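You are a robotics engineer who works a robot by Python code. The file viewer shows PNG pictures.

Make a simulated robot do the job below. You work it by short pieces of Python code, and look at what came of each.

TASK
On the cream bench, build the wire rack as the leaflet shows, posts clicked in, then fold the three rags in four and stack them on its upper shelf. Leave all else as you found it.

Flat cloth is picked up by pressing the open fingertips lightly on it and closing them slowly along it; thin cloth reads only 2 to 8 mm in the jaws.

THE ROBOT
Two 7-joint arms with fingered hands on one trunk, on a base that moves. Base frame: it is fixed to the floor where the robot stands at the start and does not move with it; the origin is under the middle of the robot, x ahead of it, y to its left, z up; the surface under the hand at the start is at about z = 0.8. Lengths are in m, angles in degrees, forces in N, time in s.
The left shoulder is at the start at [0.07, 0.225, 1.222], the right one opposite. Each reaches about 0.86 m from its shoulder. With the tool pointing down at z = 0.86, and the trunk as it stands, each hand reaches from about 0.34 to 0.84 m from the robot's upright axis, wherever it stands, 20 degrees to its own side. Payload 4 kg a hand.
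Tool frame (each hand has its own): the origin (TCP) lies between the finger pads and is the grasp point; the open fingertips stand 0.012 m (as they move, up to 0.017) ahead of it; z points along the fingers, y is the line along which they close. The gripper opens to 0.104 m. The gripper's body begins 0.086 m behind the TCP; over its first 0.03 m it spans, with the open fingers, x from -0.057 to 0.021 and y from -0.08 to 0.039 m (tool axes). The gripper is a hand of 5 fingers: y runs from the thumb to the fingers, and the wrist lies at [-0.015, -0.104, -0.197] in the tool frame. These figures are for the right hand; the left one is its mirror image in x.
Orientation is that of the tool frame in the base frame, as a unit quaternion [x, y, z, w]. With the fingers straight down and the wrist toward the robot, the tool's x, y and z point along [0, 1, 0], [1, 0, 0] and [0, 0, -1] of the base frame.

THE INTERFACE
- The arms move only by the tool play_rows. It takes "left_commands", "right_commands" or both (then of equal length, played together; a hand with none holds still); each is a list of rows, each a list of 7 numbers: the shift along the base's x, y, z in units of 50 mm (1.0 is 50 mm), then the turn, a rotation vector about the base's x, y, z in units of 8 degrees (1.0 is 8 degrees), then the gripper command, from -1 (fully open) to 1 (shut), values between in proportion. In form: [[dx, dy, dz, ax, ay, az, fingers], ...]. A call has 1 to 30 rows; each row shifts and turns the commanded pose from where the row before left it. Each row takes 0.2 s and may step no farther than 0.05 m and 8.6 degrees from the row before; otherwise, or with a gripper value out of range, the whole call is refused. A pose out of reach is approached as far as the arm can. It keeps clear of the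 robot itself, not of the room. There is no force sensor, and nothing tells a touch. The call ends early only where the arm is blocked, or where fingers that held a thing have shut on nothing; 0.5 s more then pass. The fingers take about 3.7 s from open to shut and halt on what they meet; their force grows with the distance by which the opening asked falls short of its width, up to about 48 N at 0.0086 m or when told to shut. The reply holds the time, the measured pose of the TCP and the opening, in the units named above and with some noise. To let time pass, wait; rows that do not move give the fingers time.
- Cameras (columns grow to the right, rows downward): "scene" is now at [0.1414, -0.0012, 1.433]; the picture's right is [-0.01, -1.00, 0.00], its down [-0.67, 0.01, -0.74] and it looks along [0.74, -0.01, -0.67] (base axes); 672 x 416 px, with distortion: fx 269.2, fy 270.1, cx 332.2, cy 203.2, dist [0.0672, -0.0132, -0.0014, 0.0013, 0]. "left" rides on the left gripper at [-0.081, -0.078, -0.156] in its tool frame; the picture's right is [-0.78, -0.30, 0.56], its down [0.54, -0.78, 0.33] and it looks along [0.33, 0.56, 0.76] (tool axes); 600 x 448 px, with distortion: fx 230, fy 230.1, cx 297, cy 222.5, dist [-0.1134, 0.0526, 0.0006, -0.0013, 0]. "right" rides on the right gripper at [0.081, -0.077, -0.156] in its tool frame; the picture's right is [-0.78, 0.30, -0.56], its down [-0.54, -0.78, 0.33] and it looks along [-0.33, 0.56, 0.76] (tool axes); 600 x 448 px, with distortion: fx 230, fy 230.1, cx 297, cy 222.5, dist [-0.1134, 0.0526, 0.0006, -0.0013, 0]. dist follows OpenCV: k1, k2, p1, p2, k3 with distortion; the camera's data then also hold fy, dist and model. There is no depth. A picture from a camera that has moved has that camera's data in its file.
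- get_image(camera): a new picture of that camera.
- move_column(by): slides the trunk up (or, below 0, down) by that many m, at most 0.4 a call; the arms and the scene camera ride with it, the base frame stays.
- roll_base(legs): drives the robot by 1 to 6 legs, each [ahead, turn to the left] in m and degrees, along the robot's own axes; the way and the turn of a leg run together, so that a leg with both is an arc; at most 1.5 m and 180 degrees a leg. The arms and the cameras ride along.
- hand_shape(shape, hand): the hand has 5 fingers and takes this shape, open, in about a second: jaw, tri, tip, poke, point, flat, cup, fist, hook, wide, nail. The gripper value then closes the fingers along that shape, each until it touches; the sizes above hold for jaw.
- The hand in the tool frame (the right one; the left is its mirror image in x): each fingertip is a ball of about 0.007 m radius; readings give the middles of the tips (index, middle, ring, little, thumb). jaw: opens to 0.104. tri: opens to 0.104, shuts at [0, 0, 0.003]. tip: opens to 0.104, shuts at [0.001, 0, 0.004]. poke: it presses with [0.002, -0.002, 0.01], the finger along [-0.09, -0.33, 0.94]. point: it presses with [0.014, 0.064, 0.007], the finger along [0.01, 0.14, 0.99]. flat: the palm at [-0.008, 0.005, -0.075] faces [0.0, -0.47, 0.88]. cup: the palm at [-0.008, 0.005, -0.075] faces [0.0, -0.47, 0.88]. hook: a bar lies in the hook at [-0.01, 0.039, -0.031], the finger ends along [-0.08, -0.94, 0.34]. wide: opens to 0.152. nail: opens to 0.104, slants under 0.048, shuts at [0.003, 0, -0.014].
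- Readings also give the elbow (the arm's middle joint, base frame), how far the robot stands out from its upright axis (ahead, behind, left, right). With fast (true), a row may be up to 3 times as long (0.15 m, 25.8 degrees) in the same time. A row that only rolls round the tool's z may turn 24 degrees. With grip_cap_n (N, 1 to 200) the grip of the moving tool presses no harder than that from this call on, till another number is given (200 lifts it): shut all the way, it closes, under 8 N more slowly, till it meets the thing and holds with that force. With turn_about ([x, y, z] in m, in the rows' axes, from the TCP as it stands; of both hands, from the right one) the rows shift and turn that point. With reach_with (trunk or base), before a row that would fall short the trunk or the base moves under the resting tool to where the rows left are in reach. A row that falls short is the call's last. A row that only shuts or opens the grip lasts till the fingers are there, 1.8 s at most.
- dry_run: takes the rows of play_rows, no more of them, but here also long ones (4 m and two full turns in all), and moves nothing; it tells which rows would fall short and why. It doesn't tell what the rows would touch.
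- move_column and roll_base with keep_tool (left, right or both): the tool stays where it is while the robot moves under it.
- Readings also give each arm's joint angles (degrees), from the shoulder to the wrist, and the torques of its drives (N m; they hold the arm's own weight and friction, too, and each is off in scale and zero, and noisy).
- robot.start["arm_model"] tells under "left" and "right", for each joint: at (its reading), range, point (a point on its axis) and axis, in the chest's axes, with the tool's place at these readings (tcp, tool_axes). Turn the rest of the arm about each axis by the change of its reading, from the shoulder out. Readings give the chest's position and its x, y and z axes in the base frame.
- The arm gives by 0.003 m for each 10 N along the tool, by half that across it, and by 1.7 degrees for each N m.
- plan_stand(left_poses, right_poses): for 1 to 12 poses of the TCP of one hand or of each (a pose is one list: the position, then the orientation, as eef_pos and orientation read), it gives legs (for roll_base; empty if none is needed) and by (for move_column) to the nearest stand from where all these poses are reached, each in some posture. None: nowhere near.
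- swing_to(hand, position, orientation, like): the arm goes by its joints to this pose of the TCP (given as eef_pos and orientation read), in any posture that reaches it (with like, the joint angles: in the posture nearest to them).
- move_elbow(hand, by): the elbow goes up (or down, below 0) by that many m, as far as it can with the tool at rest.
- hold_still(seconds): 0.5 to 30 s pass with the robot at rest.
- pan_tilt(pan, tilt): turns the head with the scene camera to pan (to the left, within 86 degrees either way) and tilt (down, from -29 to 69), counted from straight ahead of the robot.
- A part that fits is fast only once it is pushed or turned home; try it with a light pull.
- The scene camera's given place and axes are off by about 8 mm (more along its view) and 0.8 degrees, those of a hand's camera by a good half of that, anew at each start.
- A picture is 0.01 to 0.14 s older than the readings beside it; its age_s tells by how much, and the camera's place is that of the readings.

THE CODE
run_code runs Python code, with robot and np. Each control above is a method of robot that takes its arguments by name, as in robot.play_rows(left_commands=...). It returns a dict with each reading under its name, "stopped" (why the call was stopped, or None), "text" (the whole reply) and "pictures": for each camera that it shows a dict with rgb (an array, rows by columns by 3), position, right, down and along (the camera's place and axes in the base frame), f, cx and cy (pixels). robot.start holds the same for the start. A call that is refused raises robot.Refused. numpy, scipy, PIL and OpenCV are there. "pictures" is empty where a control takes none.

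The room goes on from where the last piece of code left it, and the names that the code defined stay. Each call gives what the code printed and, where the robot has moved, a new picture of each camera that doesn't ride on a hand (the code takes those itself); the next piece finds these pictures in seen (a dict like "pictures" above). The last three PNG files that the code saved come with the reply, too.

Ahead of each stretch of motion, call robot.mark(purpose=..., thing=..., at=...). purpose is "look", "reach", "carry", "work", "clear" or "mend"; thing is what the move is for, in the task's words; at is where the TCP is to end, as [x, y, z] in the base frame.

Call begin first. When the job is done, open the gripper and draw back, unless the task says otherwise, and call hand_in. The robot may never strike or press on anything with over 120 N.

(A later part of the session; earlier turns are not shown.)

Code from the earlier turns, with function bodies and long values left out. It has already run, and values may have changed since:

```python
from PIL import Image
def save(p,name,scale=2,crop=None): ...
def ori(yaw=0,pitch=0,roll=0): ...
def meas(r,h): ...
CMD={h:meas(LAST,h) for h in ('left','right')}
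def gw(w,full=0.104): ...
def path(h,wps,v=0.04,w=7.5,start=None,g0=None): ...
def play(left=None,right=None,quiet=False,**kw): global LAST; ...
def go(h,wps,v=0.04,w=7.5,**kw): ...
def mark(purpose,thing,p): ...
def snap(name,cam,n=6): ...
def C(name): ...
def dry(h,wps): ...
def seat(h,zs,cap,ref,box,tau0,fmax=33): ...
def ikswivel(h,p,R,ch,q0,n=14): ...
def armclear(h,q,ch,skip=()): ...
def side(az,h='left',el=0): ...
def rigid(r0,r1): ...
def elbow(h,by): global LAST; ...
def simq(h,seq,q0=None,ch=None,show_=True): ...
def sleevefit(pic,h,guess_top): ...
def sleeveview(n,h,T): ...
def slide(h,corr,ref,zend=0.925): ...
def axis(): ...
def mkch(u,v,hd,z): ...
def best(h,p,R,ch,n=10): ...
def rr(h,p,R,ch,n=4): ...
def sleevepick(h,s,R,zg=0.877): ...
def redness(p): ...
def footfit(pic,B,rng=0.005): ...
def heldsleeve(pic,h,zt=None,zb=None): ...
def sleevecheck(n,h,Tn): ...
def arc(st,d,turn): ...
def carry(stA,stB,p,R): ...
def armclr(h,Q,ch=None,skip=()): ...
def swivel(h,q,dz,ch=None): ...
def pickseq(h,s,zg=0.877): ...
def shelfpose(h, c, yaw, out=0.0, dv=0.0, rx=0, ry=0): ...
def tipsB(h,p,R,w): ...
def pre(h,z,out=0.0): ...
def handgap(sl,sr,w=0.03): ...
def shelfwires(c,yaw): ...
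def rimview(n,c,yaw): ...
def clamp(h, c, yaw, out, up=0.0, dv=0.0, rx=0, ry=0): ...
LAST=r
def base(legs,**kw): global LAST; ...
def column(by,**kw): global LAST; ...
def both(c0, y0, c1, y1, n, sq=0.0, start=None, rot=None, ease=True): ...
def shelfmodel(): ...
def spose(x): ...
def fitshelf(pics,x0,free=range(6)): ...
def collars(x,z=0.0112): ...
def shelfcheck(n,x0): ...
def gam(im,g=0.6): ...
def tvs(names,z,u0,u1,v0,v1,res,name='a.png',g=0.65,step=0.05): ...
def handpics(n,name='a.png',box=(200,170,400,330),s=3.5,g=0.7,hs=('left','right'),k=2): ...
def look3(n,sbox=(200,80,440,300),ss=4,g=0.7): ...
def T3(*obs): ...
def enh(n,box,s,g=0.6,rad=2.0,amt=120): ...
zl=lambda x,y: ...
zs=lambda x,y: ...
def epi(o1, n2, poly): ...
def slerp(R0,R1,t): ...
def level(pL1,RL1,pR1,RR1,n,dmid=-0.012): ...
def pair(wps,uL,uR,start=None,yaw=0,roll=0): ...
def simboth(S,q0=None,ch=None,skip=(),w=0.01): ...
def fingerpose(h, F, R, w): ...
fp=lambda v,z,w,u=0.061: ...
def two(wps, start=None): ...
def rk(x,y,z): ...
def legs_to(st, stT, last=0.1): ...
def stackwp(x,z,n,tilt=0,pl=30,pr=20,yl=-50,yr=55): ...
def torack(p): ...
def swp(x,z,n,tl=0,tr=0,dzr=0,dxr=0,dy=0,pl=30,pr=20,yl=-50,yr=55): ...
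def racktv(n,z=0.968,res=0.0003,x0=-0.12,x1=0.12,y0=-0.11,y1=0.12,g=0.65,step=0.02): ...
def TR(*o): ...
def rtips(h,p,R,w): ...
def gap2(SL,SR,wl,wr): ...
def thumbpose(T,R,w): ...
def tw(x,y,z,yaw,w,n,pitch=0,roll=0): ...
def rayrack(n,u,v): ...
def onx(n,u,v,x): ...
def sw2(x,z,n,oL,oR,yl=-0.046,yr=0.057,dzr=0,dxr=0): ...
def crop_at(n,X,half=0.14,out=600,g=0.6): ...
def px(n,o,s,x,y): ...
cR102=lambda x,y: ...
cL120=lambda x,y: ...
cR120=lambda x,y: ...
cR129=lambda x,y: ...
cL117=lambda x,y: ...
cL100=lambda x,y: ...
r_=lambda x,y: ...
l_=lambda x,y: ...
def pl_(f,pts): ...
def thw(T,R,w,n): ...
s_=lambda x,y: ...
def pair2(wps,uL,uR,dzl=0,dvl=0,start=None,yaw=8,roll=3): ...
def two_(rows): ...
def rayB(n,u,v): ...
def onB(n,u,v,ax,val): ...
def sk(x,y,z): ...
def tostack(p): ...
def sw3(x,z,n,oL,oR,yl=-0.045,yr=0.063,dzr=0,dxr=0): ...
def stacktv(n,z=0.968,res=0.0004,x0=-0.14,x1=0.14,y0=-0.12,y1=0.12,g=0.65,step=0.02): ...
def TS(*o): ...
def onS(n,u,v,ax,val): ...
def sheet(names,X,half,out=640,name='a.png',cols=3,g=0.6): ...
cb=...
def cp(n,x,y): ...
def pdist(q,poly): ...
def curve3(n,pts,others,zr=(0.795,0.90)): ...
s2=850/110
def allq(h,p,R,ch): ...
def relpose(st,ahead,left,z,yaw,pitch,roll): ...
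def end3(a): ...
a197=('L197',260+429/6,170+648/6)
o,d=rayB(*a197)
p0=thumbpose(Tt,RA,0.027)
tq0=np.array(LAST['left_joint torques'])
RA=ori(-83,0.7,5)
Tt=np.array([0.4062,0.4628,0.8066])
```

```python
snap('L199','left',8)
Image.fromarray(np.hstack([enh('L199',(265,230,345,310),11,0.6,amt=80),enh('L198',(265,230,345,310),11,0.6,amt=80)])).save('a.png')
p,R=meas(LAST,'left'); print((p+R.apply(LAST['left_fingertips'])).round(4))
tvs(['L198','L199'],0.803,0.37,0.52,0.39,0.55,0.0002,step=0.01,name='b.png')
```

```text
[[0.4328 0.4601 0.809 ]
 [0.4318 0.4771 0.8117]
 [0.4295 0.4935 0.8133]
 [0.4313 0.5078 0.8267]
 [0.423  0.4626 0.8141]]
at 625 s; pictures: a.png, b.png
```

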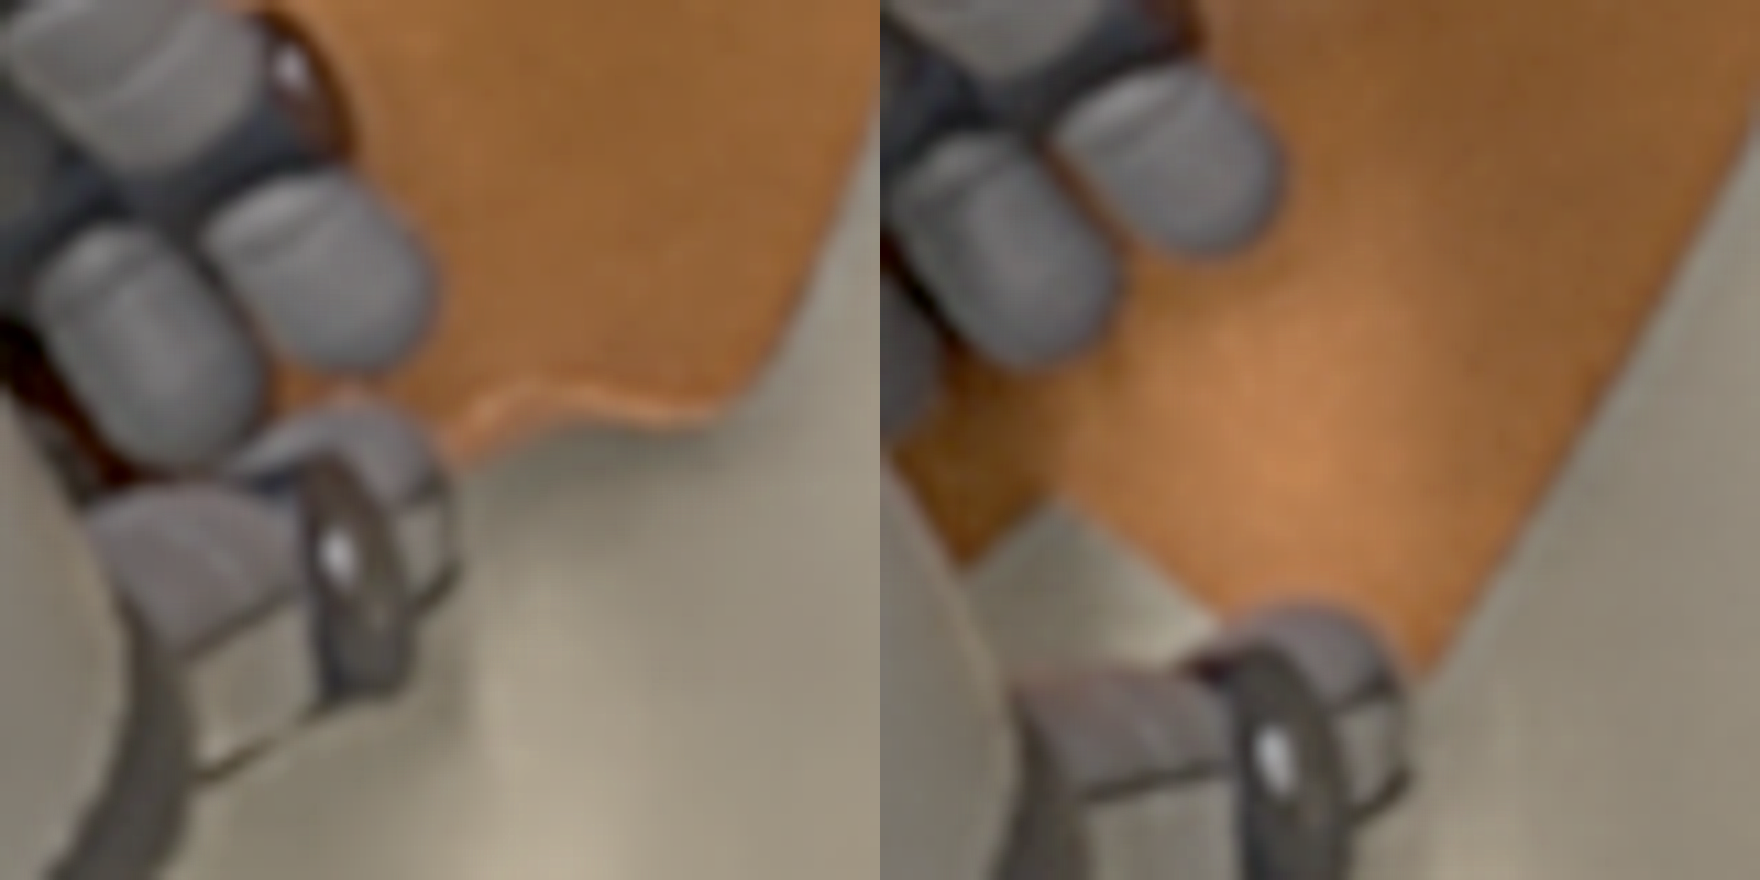

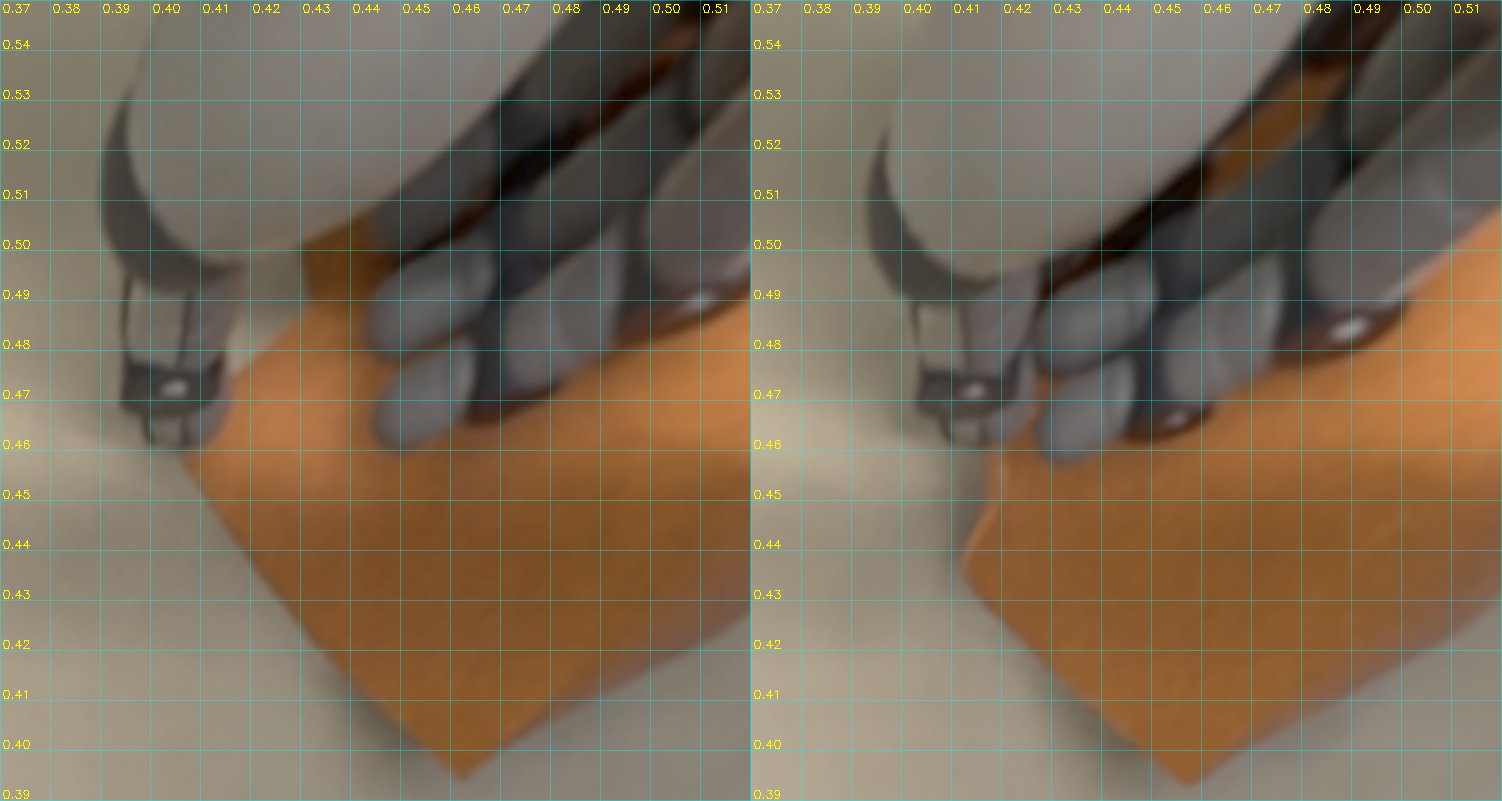

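```python
r=robot.get_image(camera='left'); print(r.get('left_fingertips'),r.get('left_gripper_width'))
pc=CMD['left'][0]
go('left',[dict(p=pc+[-0.002,0,0.0003],g=1.0,gnow=True,n=1),dict(n=2)],grip_cap_n=20)
print(LAST['left_fingertips'])
snap('L200','left',4)
go('left',[dict(p=pc+[-0.006,0,0.012],n=2),dict(p=pc+[-0.014,0,0.035],n=2)])
print(LAST['left_fingertips'])
pl=snap('L201','left',4)
Image.fromarray(np.hstack([enh('L200',(255,200,385,330),7,0.6,amt=80),enh('L201',(255,200,385,330),7,0.6,amt=80)])).save('a.png')
```

```text
None None
t 626.0 stopped None
  left p [0.4187 0.4647 0.8125] err mm [-1.4  0.2  2.4] ypr [-83.    1.    4.9] w 0.0042 q [49.9, 33.9, -65.8, 52.8, 90.8, -38.5, -51.6]
[[-0.0046, 0.0078, 0.0033], [0.0101, 0.0064, 0.0025], [0.0287, 0.0045, 0.0], [0.0432, 0.0071, -0.012], [0.001, 0.0024, -0.0005]]
STOPPED time: 627.5
t 627.5 stopped stopped in row 4 (left hand): the held thing left the tool; the commanded pose is now the measured one
  left p [0.4069 0.4648 0.8467] err mm [0. 0. 0.] ypr [-83.    1.    4.9] w 0.0 q [52.1, 39.6, -68.1, 61.4, 89.4, -39.8, -45.2]
[[-0.0058, 0.0067, 0.0038], [0.0104, 0.0043, 0.0027], [0.0282, 0.0043, 0.0001], [0.0428, 0.0062, -0.0117], [0.0012, -0.0017, 0.0019]]
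at 627 s; pictures: scene, a.png
```

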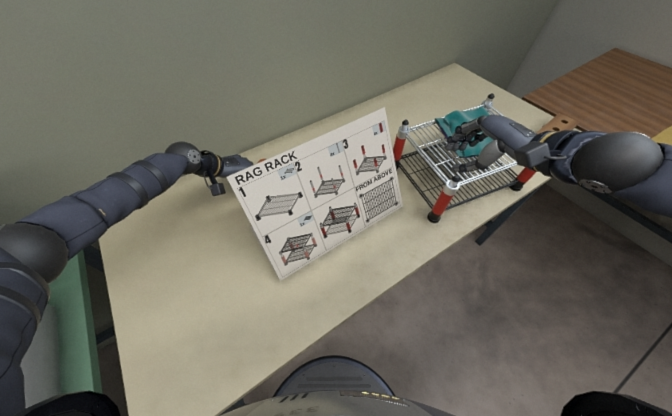

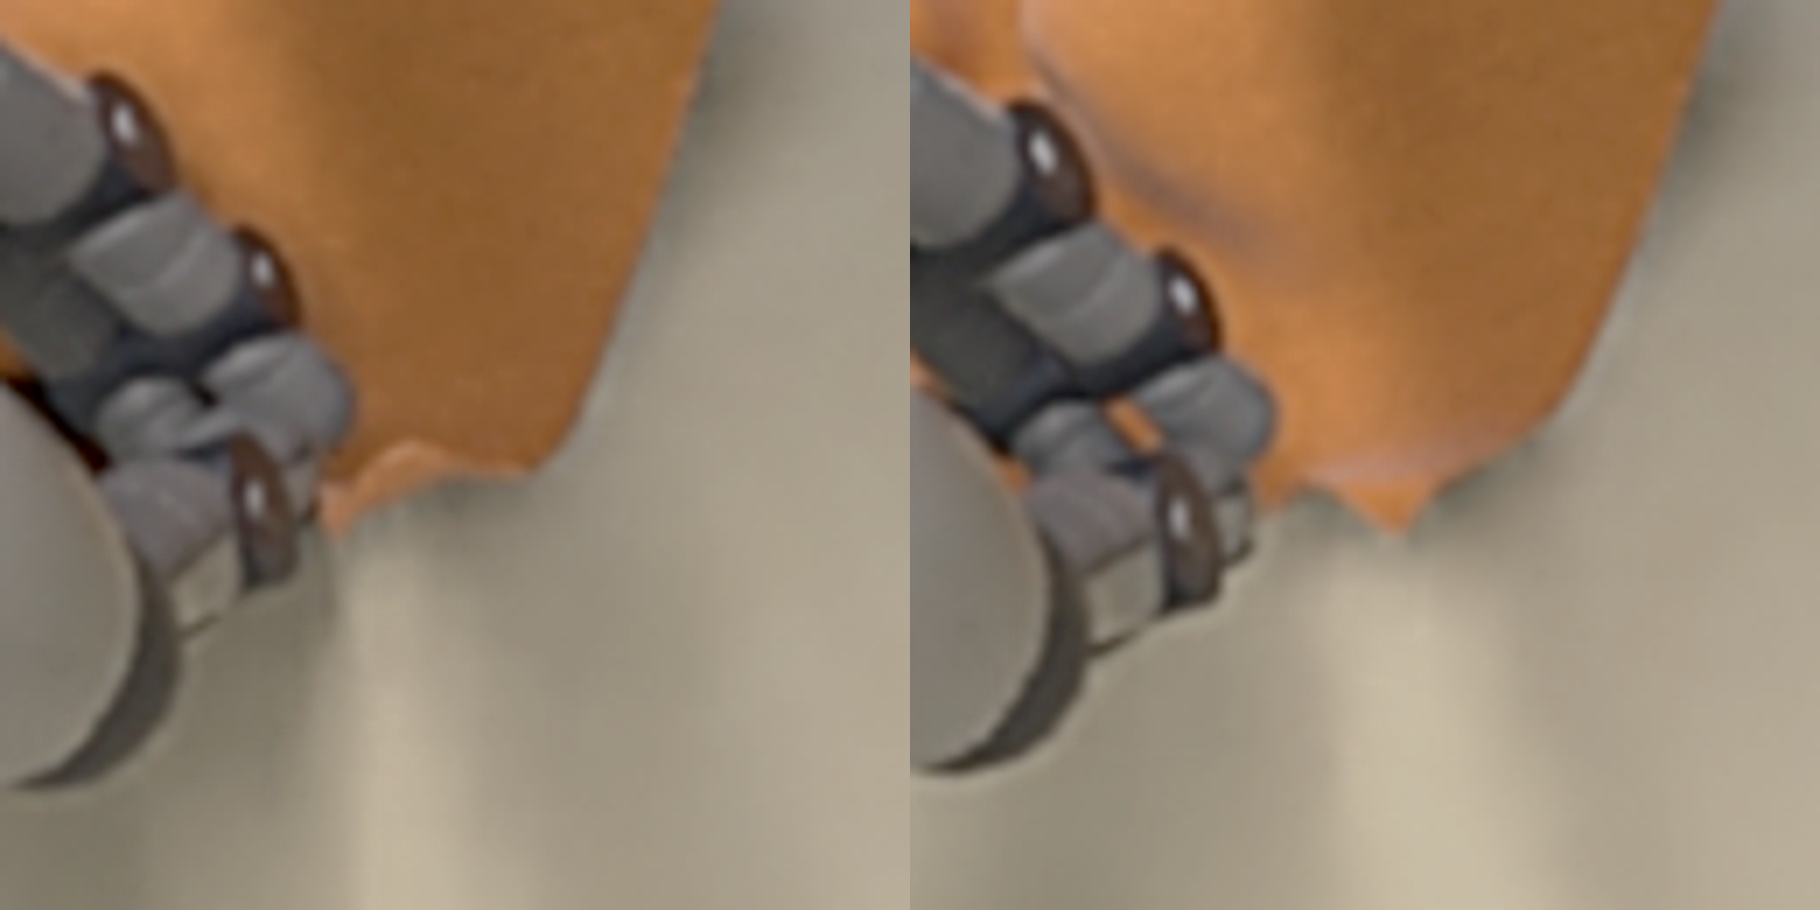

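```python
snap('L201','left',8)
mark('mend','orange rag',[0.41,0.455,0.82])
SL=path('left',[dict(p=[0.392,0.460,0.846],R=ori(-83,24,6),g=gw(0.04),gnow=True,n=4)])
simboth({'left':SL},w=0.04)
play(left=SL)
snap('L202','left',8); print(LAST['left_fingertips'])
X=[0.415,0.46,0.808]
sheet(['L201','L202'],X,0.05,out=900,cols=2)
```

```text
q end [ 31.  41. -43.  63. 116. -34. -83.] max step 11.0 min margin 48.0 joint 5 err 0.0 elbow [0.03 0.21 1.08]
arm clearance {}
clearance (m,row,sphere of 84): {'bench': (0.0243, 3, 68)} q end 
t 628.9 stopped None
  left p [0.3922 0.4601 0.8462] err mm [0.2 0.1 0.2] ypr [-82.9  23.8   6.1] w 0.0369 q [32.0, 41.5, -44.0, 63.2, 117.1, -33.6, -83.3]
[[-0.0053, 0.0268, 0.004], [0.011, 0.0266, 0.0041], [0.0288, 0.0285, 0.001], [0.043, 0.03, -0.0113], [-0.0001, -0.0282, 0.0034]]
at 629 s; pictures: scene, a.png
```

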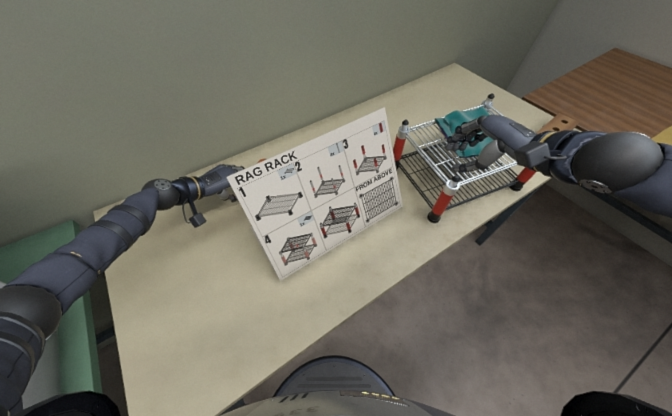

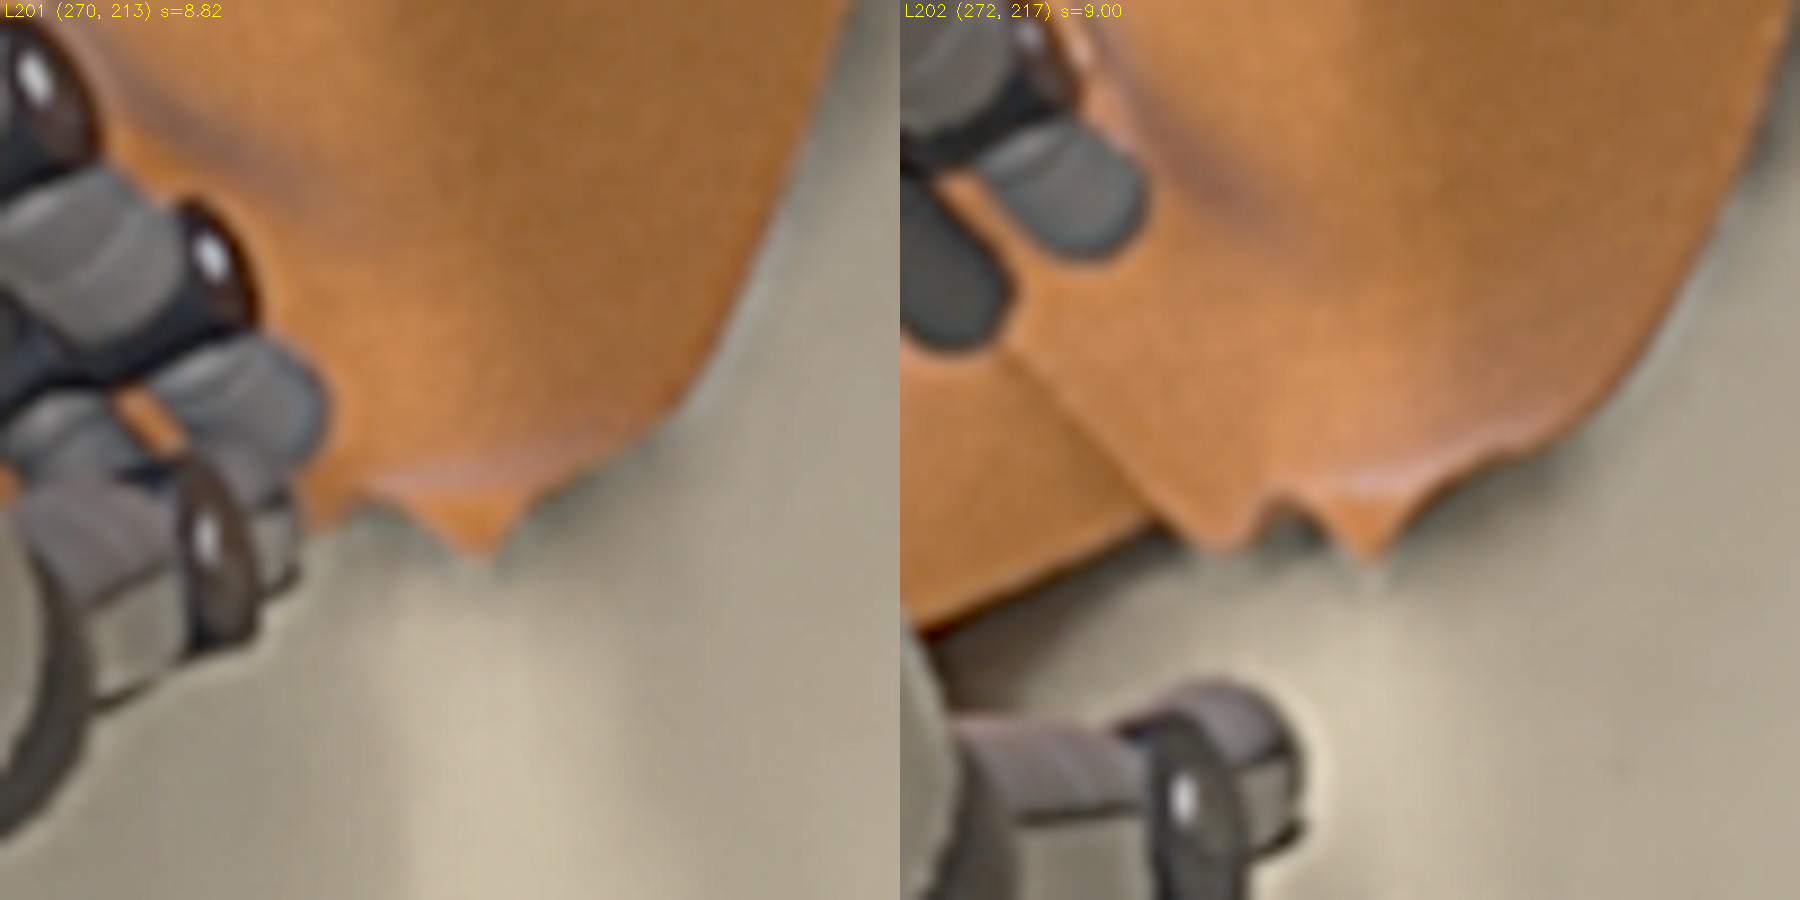

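```python
cb['L201']=(270,213,8.82,0,0); cb['L202']=(272,217,9.0,900,0)
for nm,a,b in [('tip',(485,560),(1372,566)),('notch',(368,497),(1282,493)),('kink',(590,467),(1505,452)),('bend',(680,405),(1595,405))]:
    print(nm,T3(cp('L201',*a),cp('L202',*b)))
for nm,b,z in [('p2',(1225,552),0.802),('cross',(1160,516),0.806),('lower',(925,635),0.815)]:
    o,d=rayB(*cp('L202',*b)); print(nm,(o+d*(z-o[2])/d[2]).round(4))
tvs(['L201','L202'],0.803,0.37,0.52,0.39,0.55,0.0002,step=0.01,name='b.png')
save(gam(C('L202')['rgb'],0.7),'l.png',2)
```

```text
tip (array([0.4045, 0.4621, 0.8033]), [[-0.1, 0.1], [0.1, -0.1]])
notch (array([0.4148, 0.4707, 0.8085]), [[0.3, -0.2], [-0.3, 0.2]])
kink (array([0.4088, 0.4447, 0.8051]), [[1.2, -1.0], [-1.4, 0.8]])
bend (array([0.4118, 0.4347, 0.8022]), [[0.8, -0.6], [-0.9, 0.5]])
p2 [0.4169 0.4847 0.802 ]
cross [0.4228 0.4916 0.806 ]
lower [0.414  0.5215 0.815 ]
at 629 s; pictures: b.png, l.png
```

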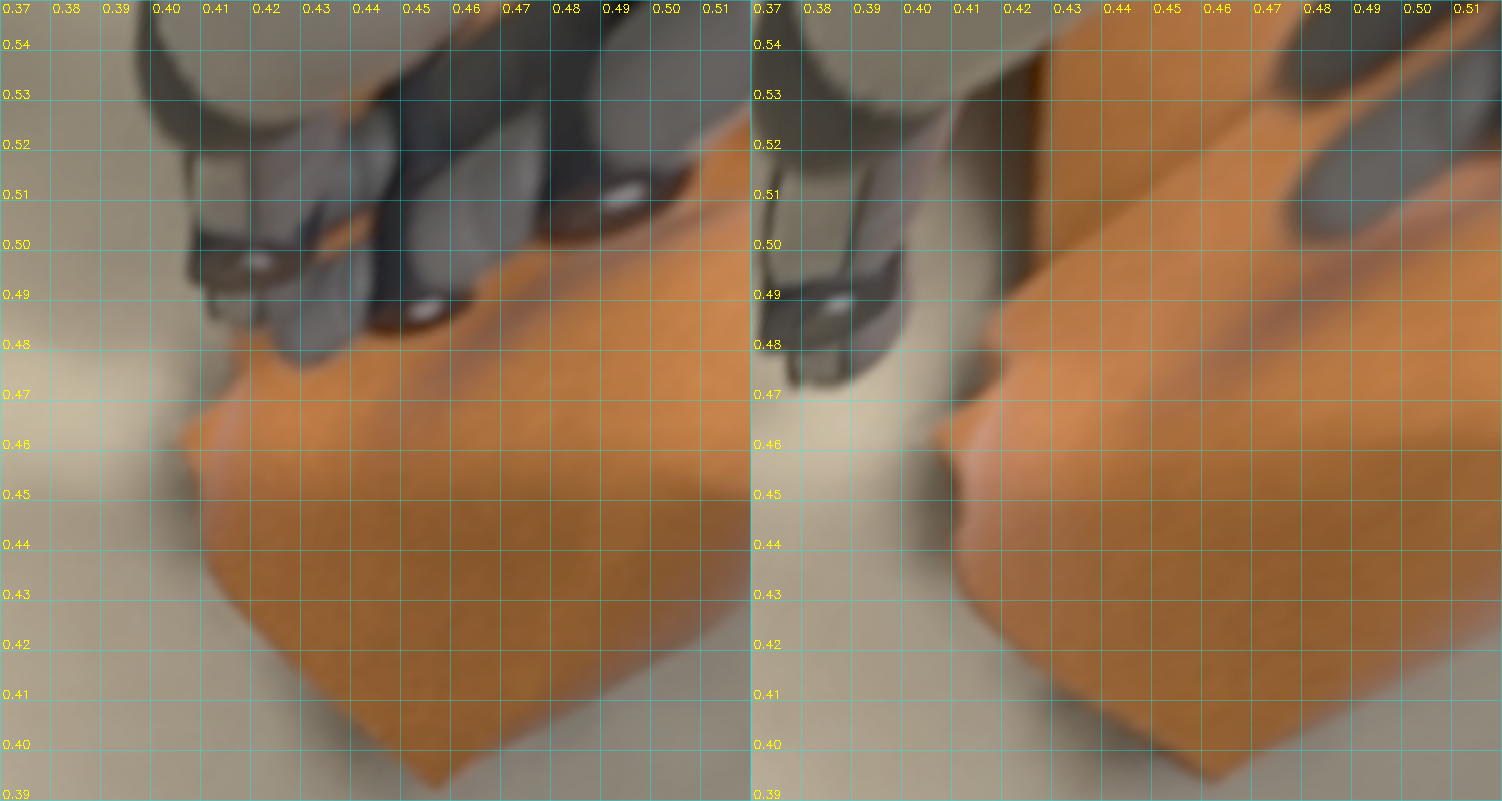

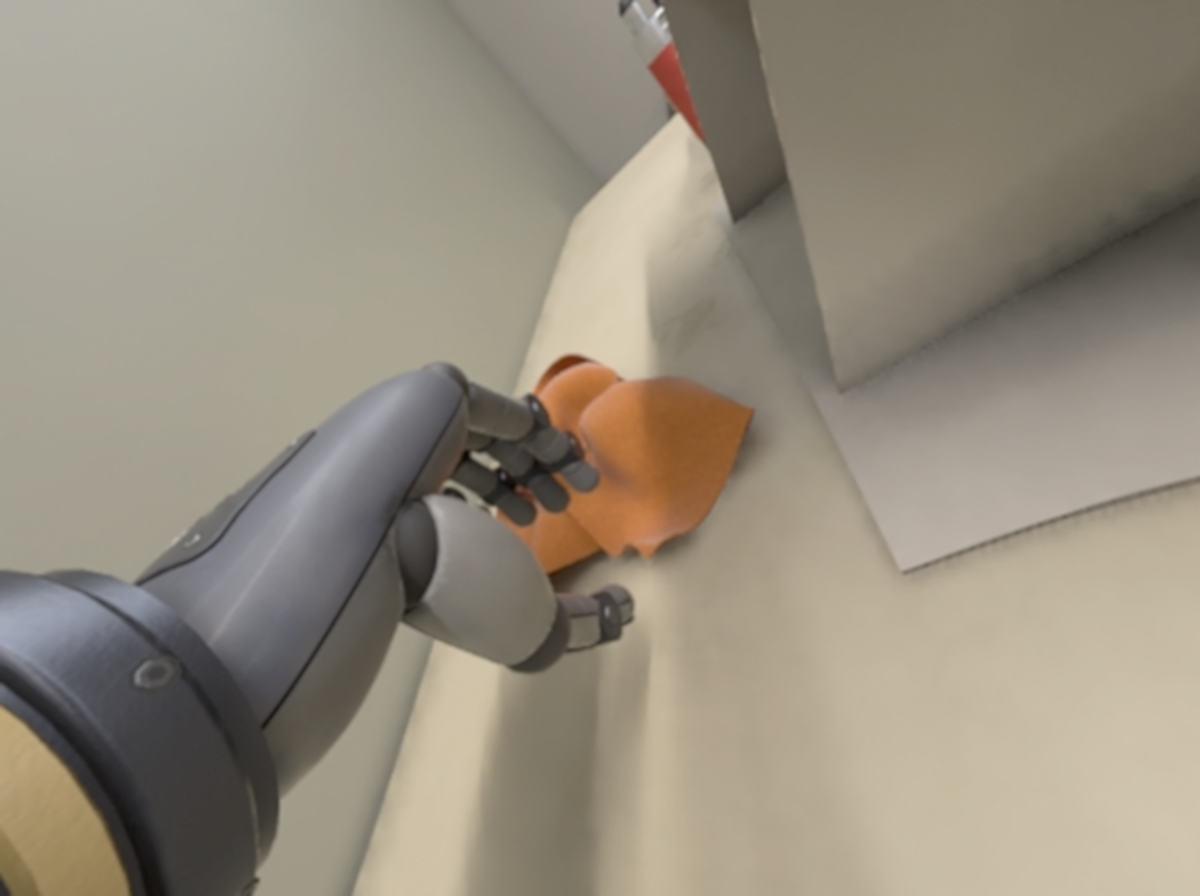

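```python
RA=ori(-91,-1.2,7); Tt=np.array([0.3952,0.461,0.8073])
p0=thumbpose(Tt,RA,0.04); print(p0,tipsB('left',p0,RA,0.04).round(4))
SL=path('left',[dict(p=p0+[-0.002,0,0.026],R=RA,n=4),dict(p=p0+[0,0,0.005],n=2),dict(p=p0,n=1)])
Q=simboth({'left':SL},w=0.04)
play(left=SL)
p,R=meas(LAST,'left'); print(LAST['left_fingertips']); print((p+R.apply(LAST['left_fingertips'])).round(4))
snap('L203','left',4)
Image.fromarray(enh('L203',(250,190,400,330),6,0.65)).save('a.png')
```

```text
[0.4232 0.4601 0.8097] [[0.45   0.4542 0.8044]
 [0.4504 0.4711 0.8065]
 [0.4518 0.4864 0.8124]
 [0.3952 0.461  0.8073]]
q end [ 51.  32. -66.  50.  92. -42. -61.] max step 9.0 min margin 48.0 joint 4 err 0.0 elbow [0.12 0.25 1.12]
arm clearance {}
clearance (m,row,sphere of 84): {'bench': (-0.0026, 6, 0)} q end 
t 630.8 stopped None
  left p [0.4244 0.4602 0.815 ] err mm [1.1 0.  5.3] ypr [-91.   -0.6   7.1] w 0.0384 q [51.9, 32.6, -67.9, 50.8, 94.1, -41.6, -60.8]
[[-0.0057, 0.0265, 0.0038], [0.0113, 0.0257, 0.004], [0.0288, 0.0285, 0.001], [0.043, 0.03, -0.0113], [-0.0001, -0.0282, 0.0034]]
[[0.4507 0.4545 0.8102]
 [0.4503 0.4714 0.8121]
 [0.4534 0.4884 0.8172]
 [0.4553 0.5009 0.8312]
 [0.3962 0.461  0.8119]]
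at 631 s; pictures: scene, a.png
```

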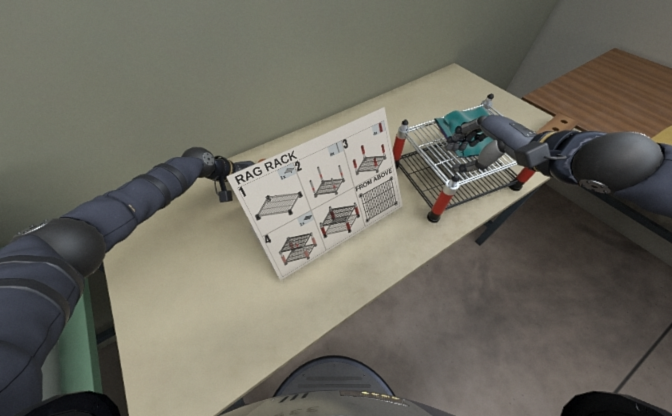

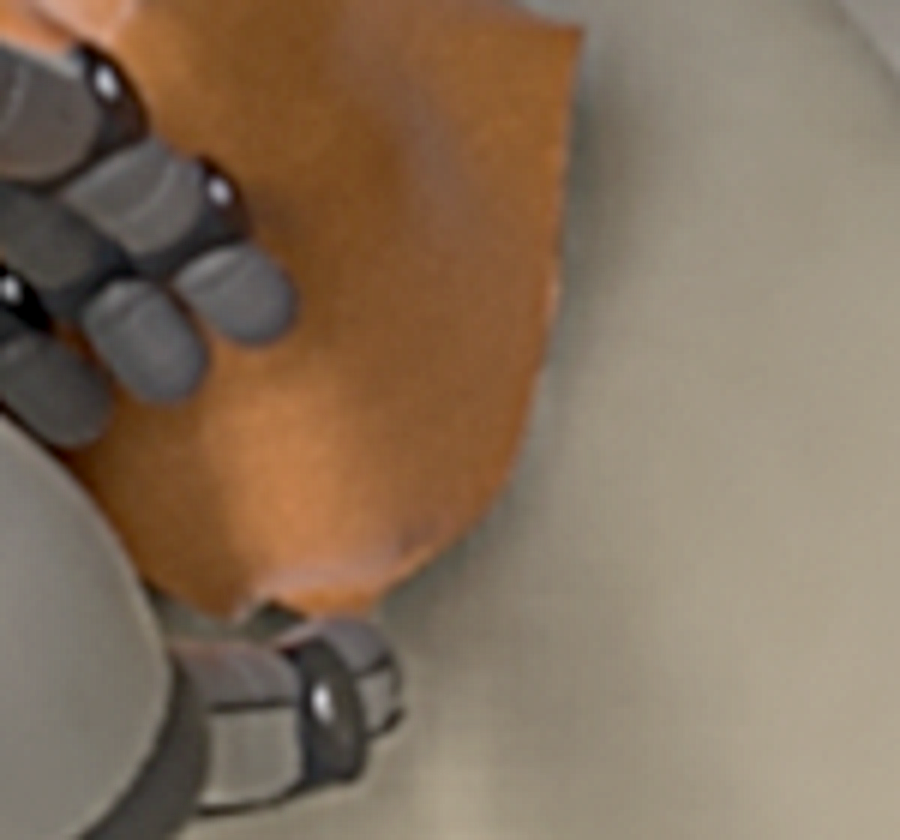

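```python
RA=ori(-91,2.2,7); Tt=np.array([0.3952,0.461,0.8063])
go('left',[thw(Tt,RA,0.04,1),thw(Tt,RA,0.02,4)],grip_cap_n=20)
p,R=meas(LAST,'left'); print(LAST['left_fingertips']); print((p+R.apply(LAST['left_fingertips'])).round(4))
snap('L204','left',4)
Image.fromarray(enh('L204',(250,190,400,330),6,0.65)).save('a.png')
```

```text
t 632.3 stopped None
  left p [0.4134 0.4604 0.8113] err mm [0.3 0.1 1.3] ypr [-91.    2.1   7. ] w 0.019 q [49.1, 34.6, -64.9, 52.3, 97.1, -40.5, -65.1]
[[-0.0064, 0.0131, 0.0021], [0.0111, 0.0159, 0.0024], [0.0279, 0.0126, 0.0005], [0.0435, 0.0147, -0.012], [-0.0008, -0.0068, 0.0004]]
[[0.4265 0.4541 0.8089]
 [0.4295 0.4715 0.8109]
 [0.4264 0.4879 0.8147]
 [0.4282 0.5019 0.8291]
 [0.4066 0.4598 0.8106]]
at 632 s; pictures: scene, a.png
```

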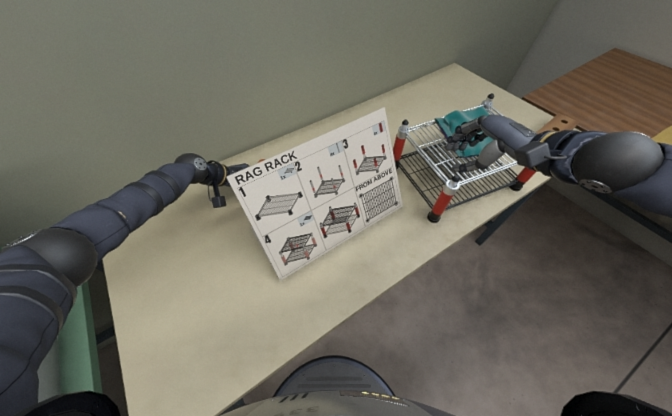

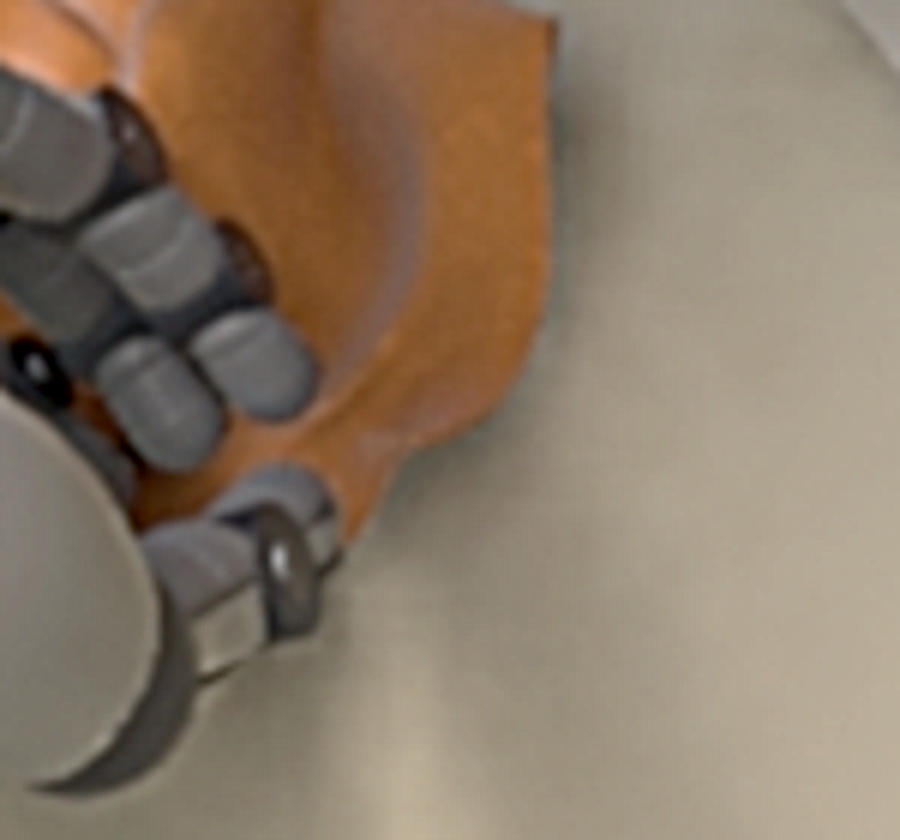

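```python
snap('L204b','left',8)
Image.fromarray(np.hstack([enh('L204',(265,220,355,310),10,0.6,amt=80),enh('L204b',(265,220,355,310),10,0.6,amt=80)])).save('a.png')
tvs(['L203','L204b'],0.804,0.37,0.52,0.39,0.55,0.0002,step=0.01,name='b.png')
```

```text
at 632 s; pictures: a.png, b.png
```

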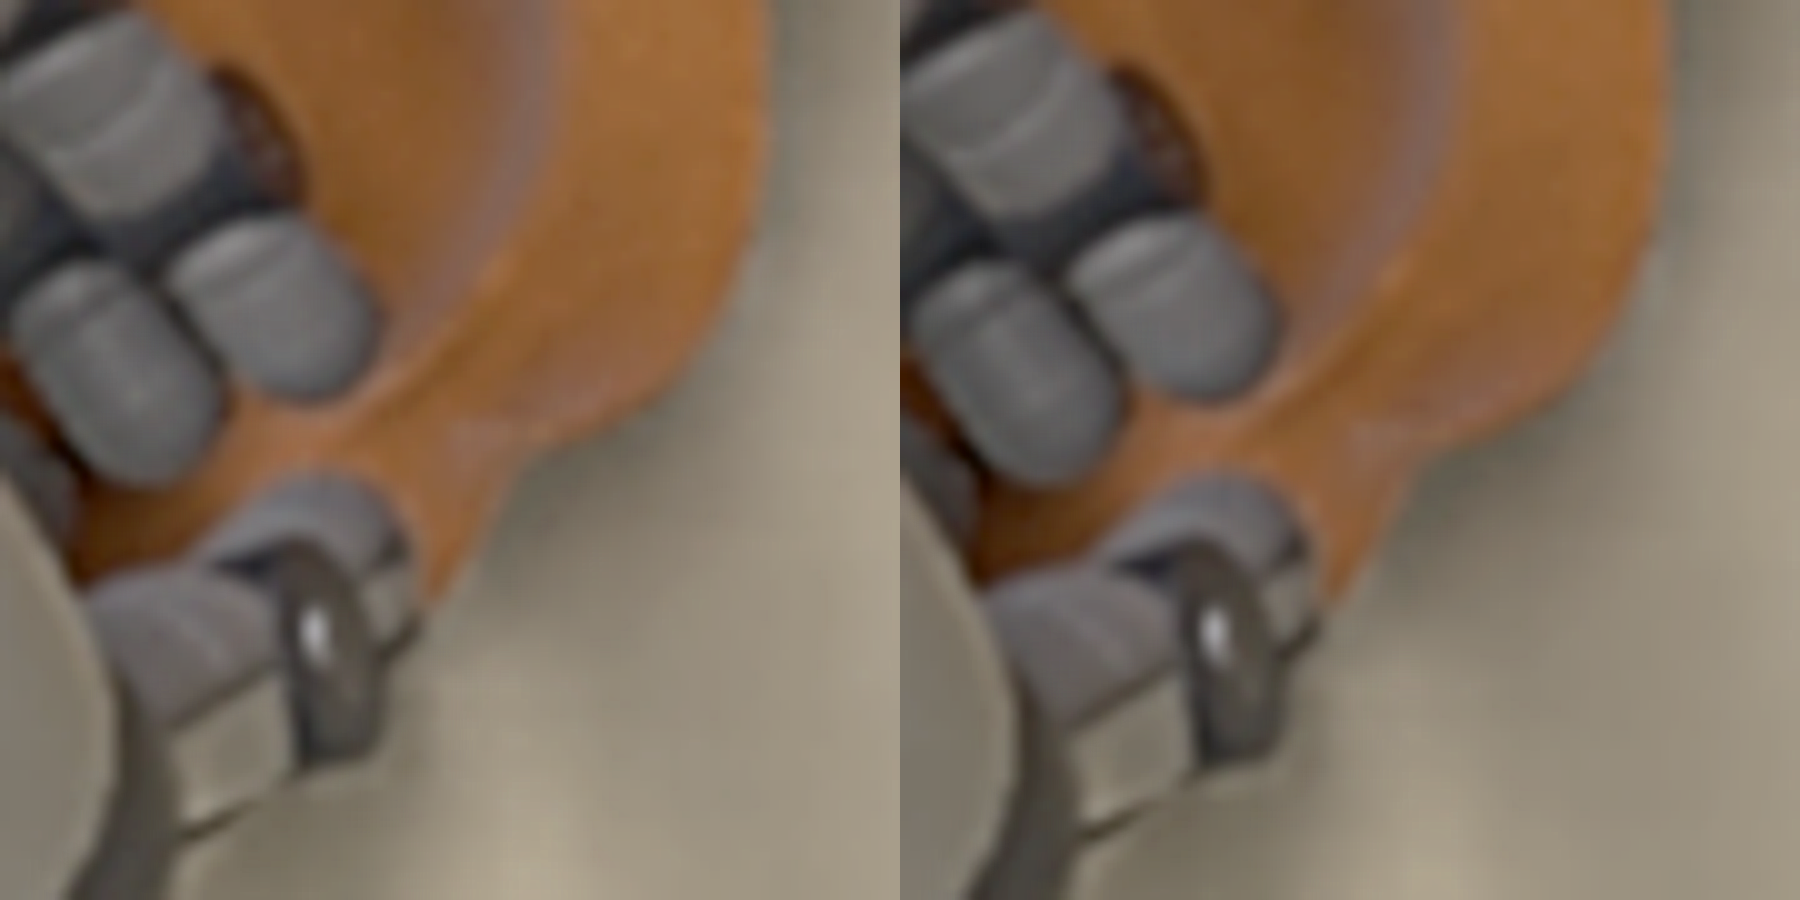

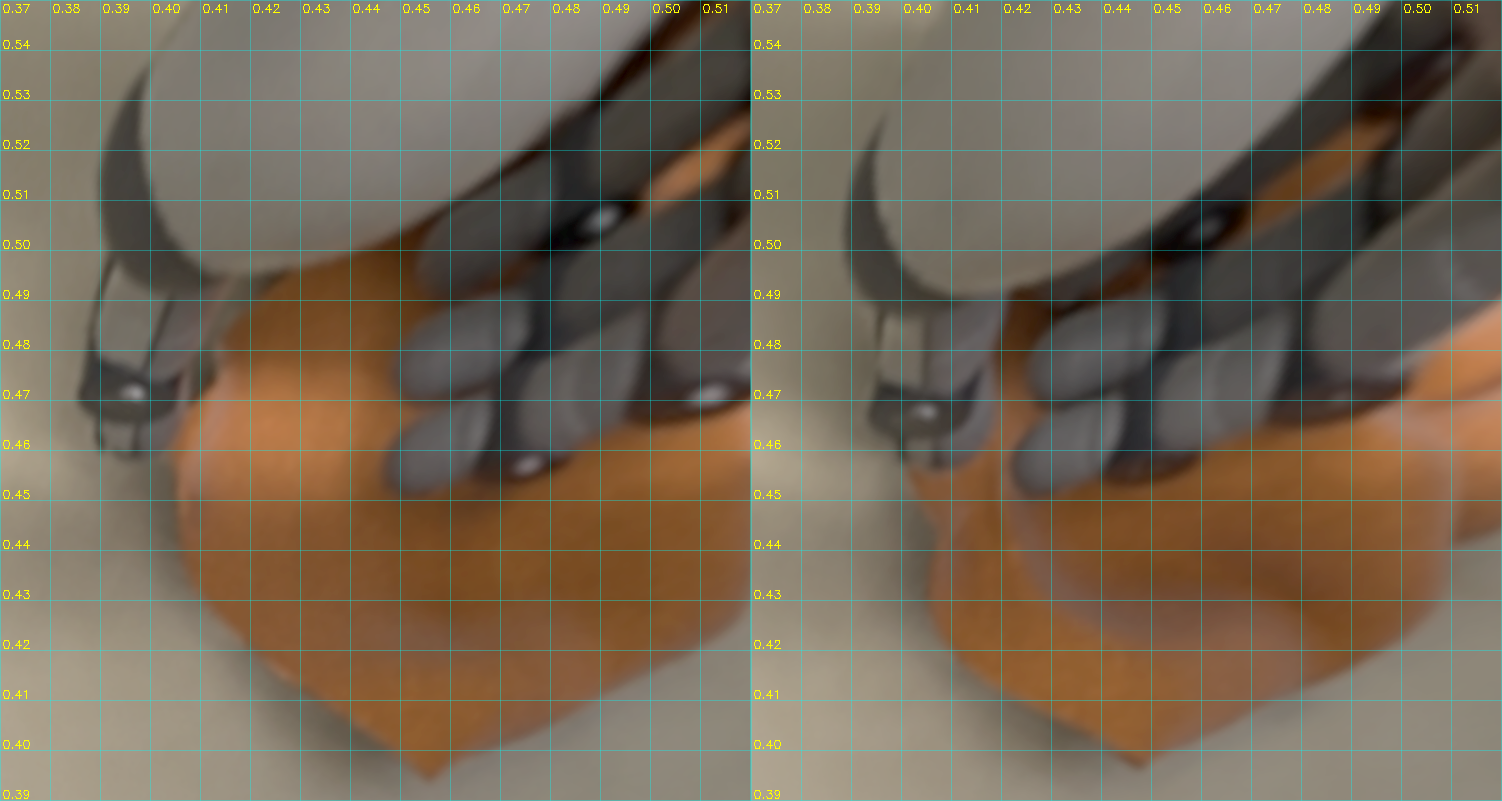

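```python
pc=CMD['left'][0]
SL=path('left',[dict(p=pc+[0.002,0,0.02],g=gw(0.03),n=2),dict(p=[0.445,0.455,0.885],R=ori(-93,12,3),g=gw(0.06),n=5)])
Q=simboth({'left':SL},w=0.06)
mark('mend','orange rag',[0.48,0.45,0.825])
play(left=SL)
pl=snap('L205','left',6); save(gam(pl['rgb'],0.7),'l.png',2)
sheet(['L202','L204b','L205'],[0.47,0.45,0.825],0.08,out=660)
```

```text
q end [ 51.  37. -59.  57. 105. -46. -68.] max step 2.0 min margin 52.0 joint 4 err 0.0 elbow [0.09 0.25 1.13]
arm clearance {}
clearance (m,row,sphere of 84): {'bench': (0.0076, 0, 68)} q end 
t 634.9 stopped None
  left p [0.4453 0.4546 0.884 ] err mm [ 0.3 -0.4 -1. ] ypr [-93.2  12.1   3. ] w 0.0578 q [50.9, 36.9, -59.6, 57.4, 106.2, -46.1, -68.1]
at 635 s; pictures: scene, l.png, a.png
```

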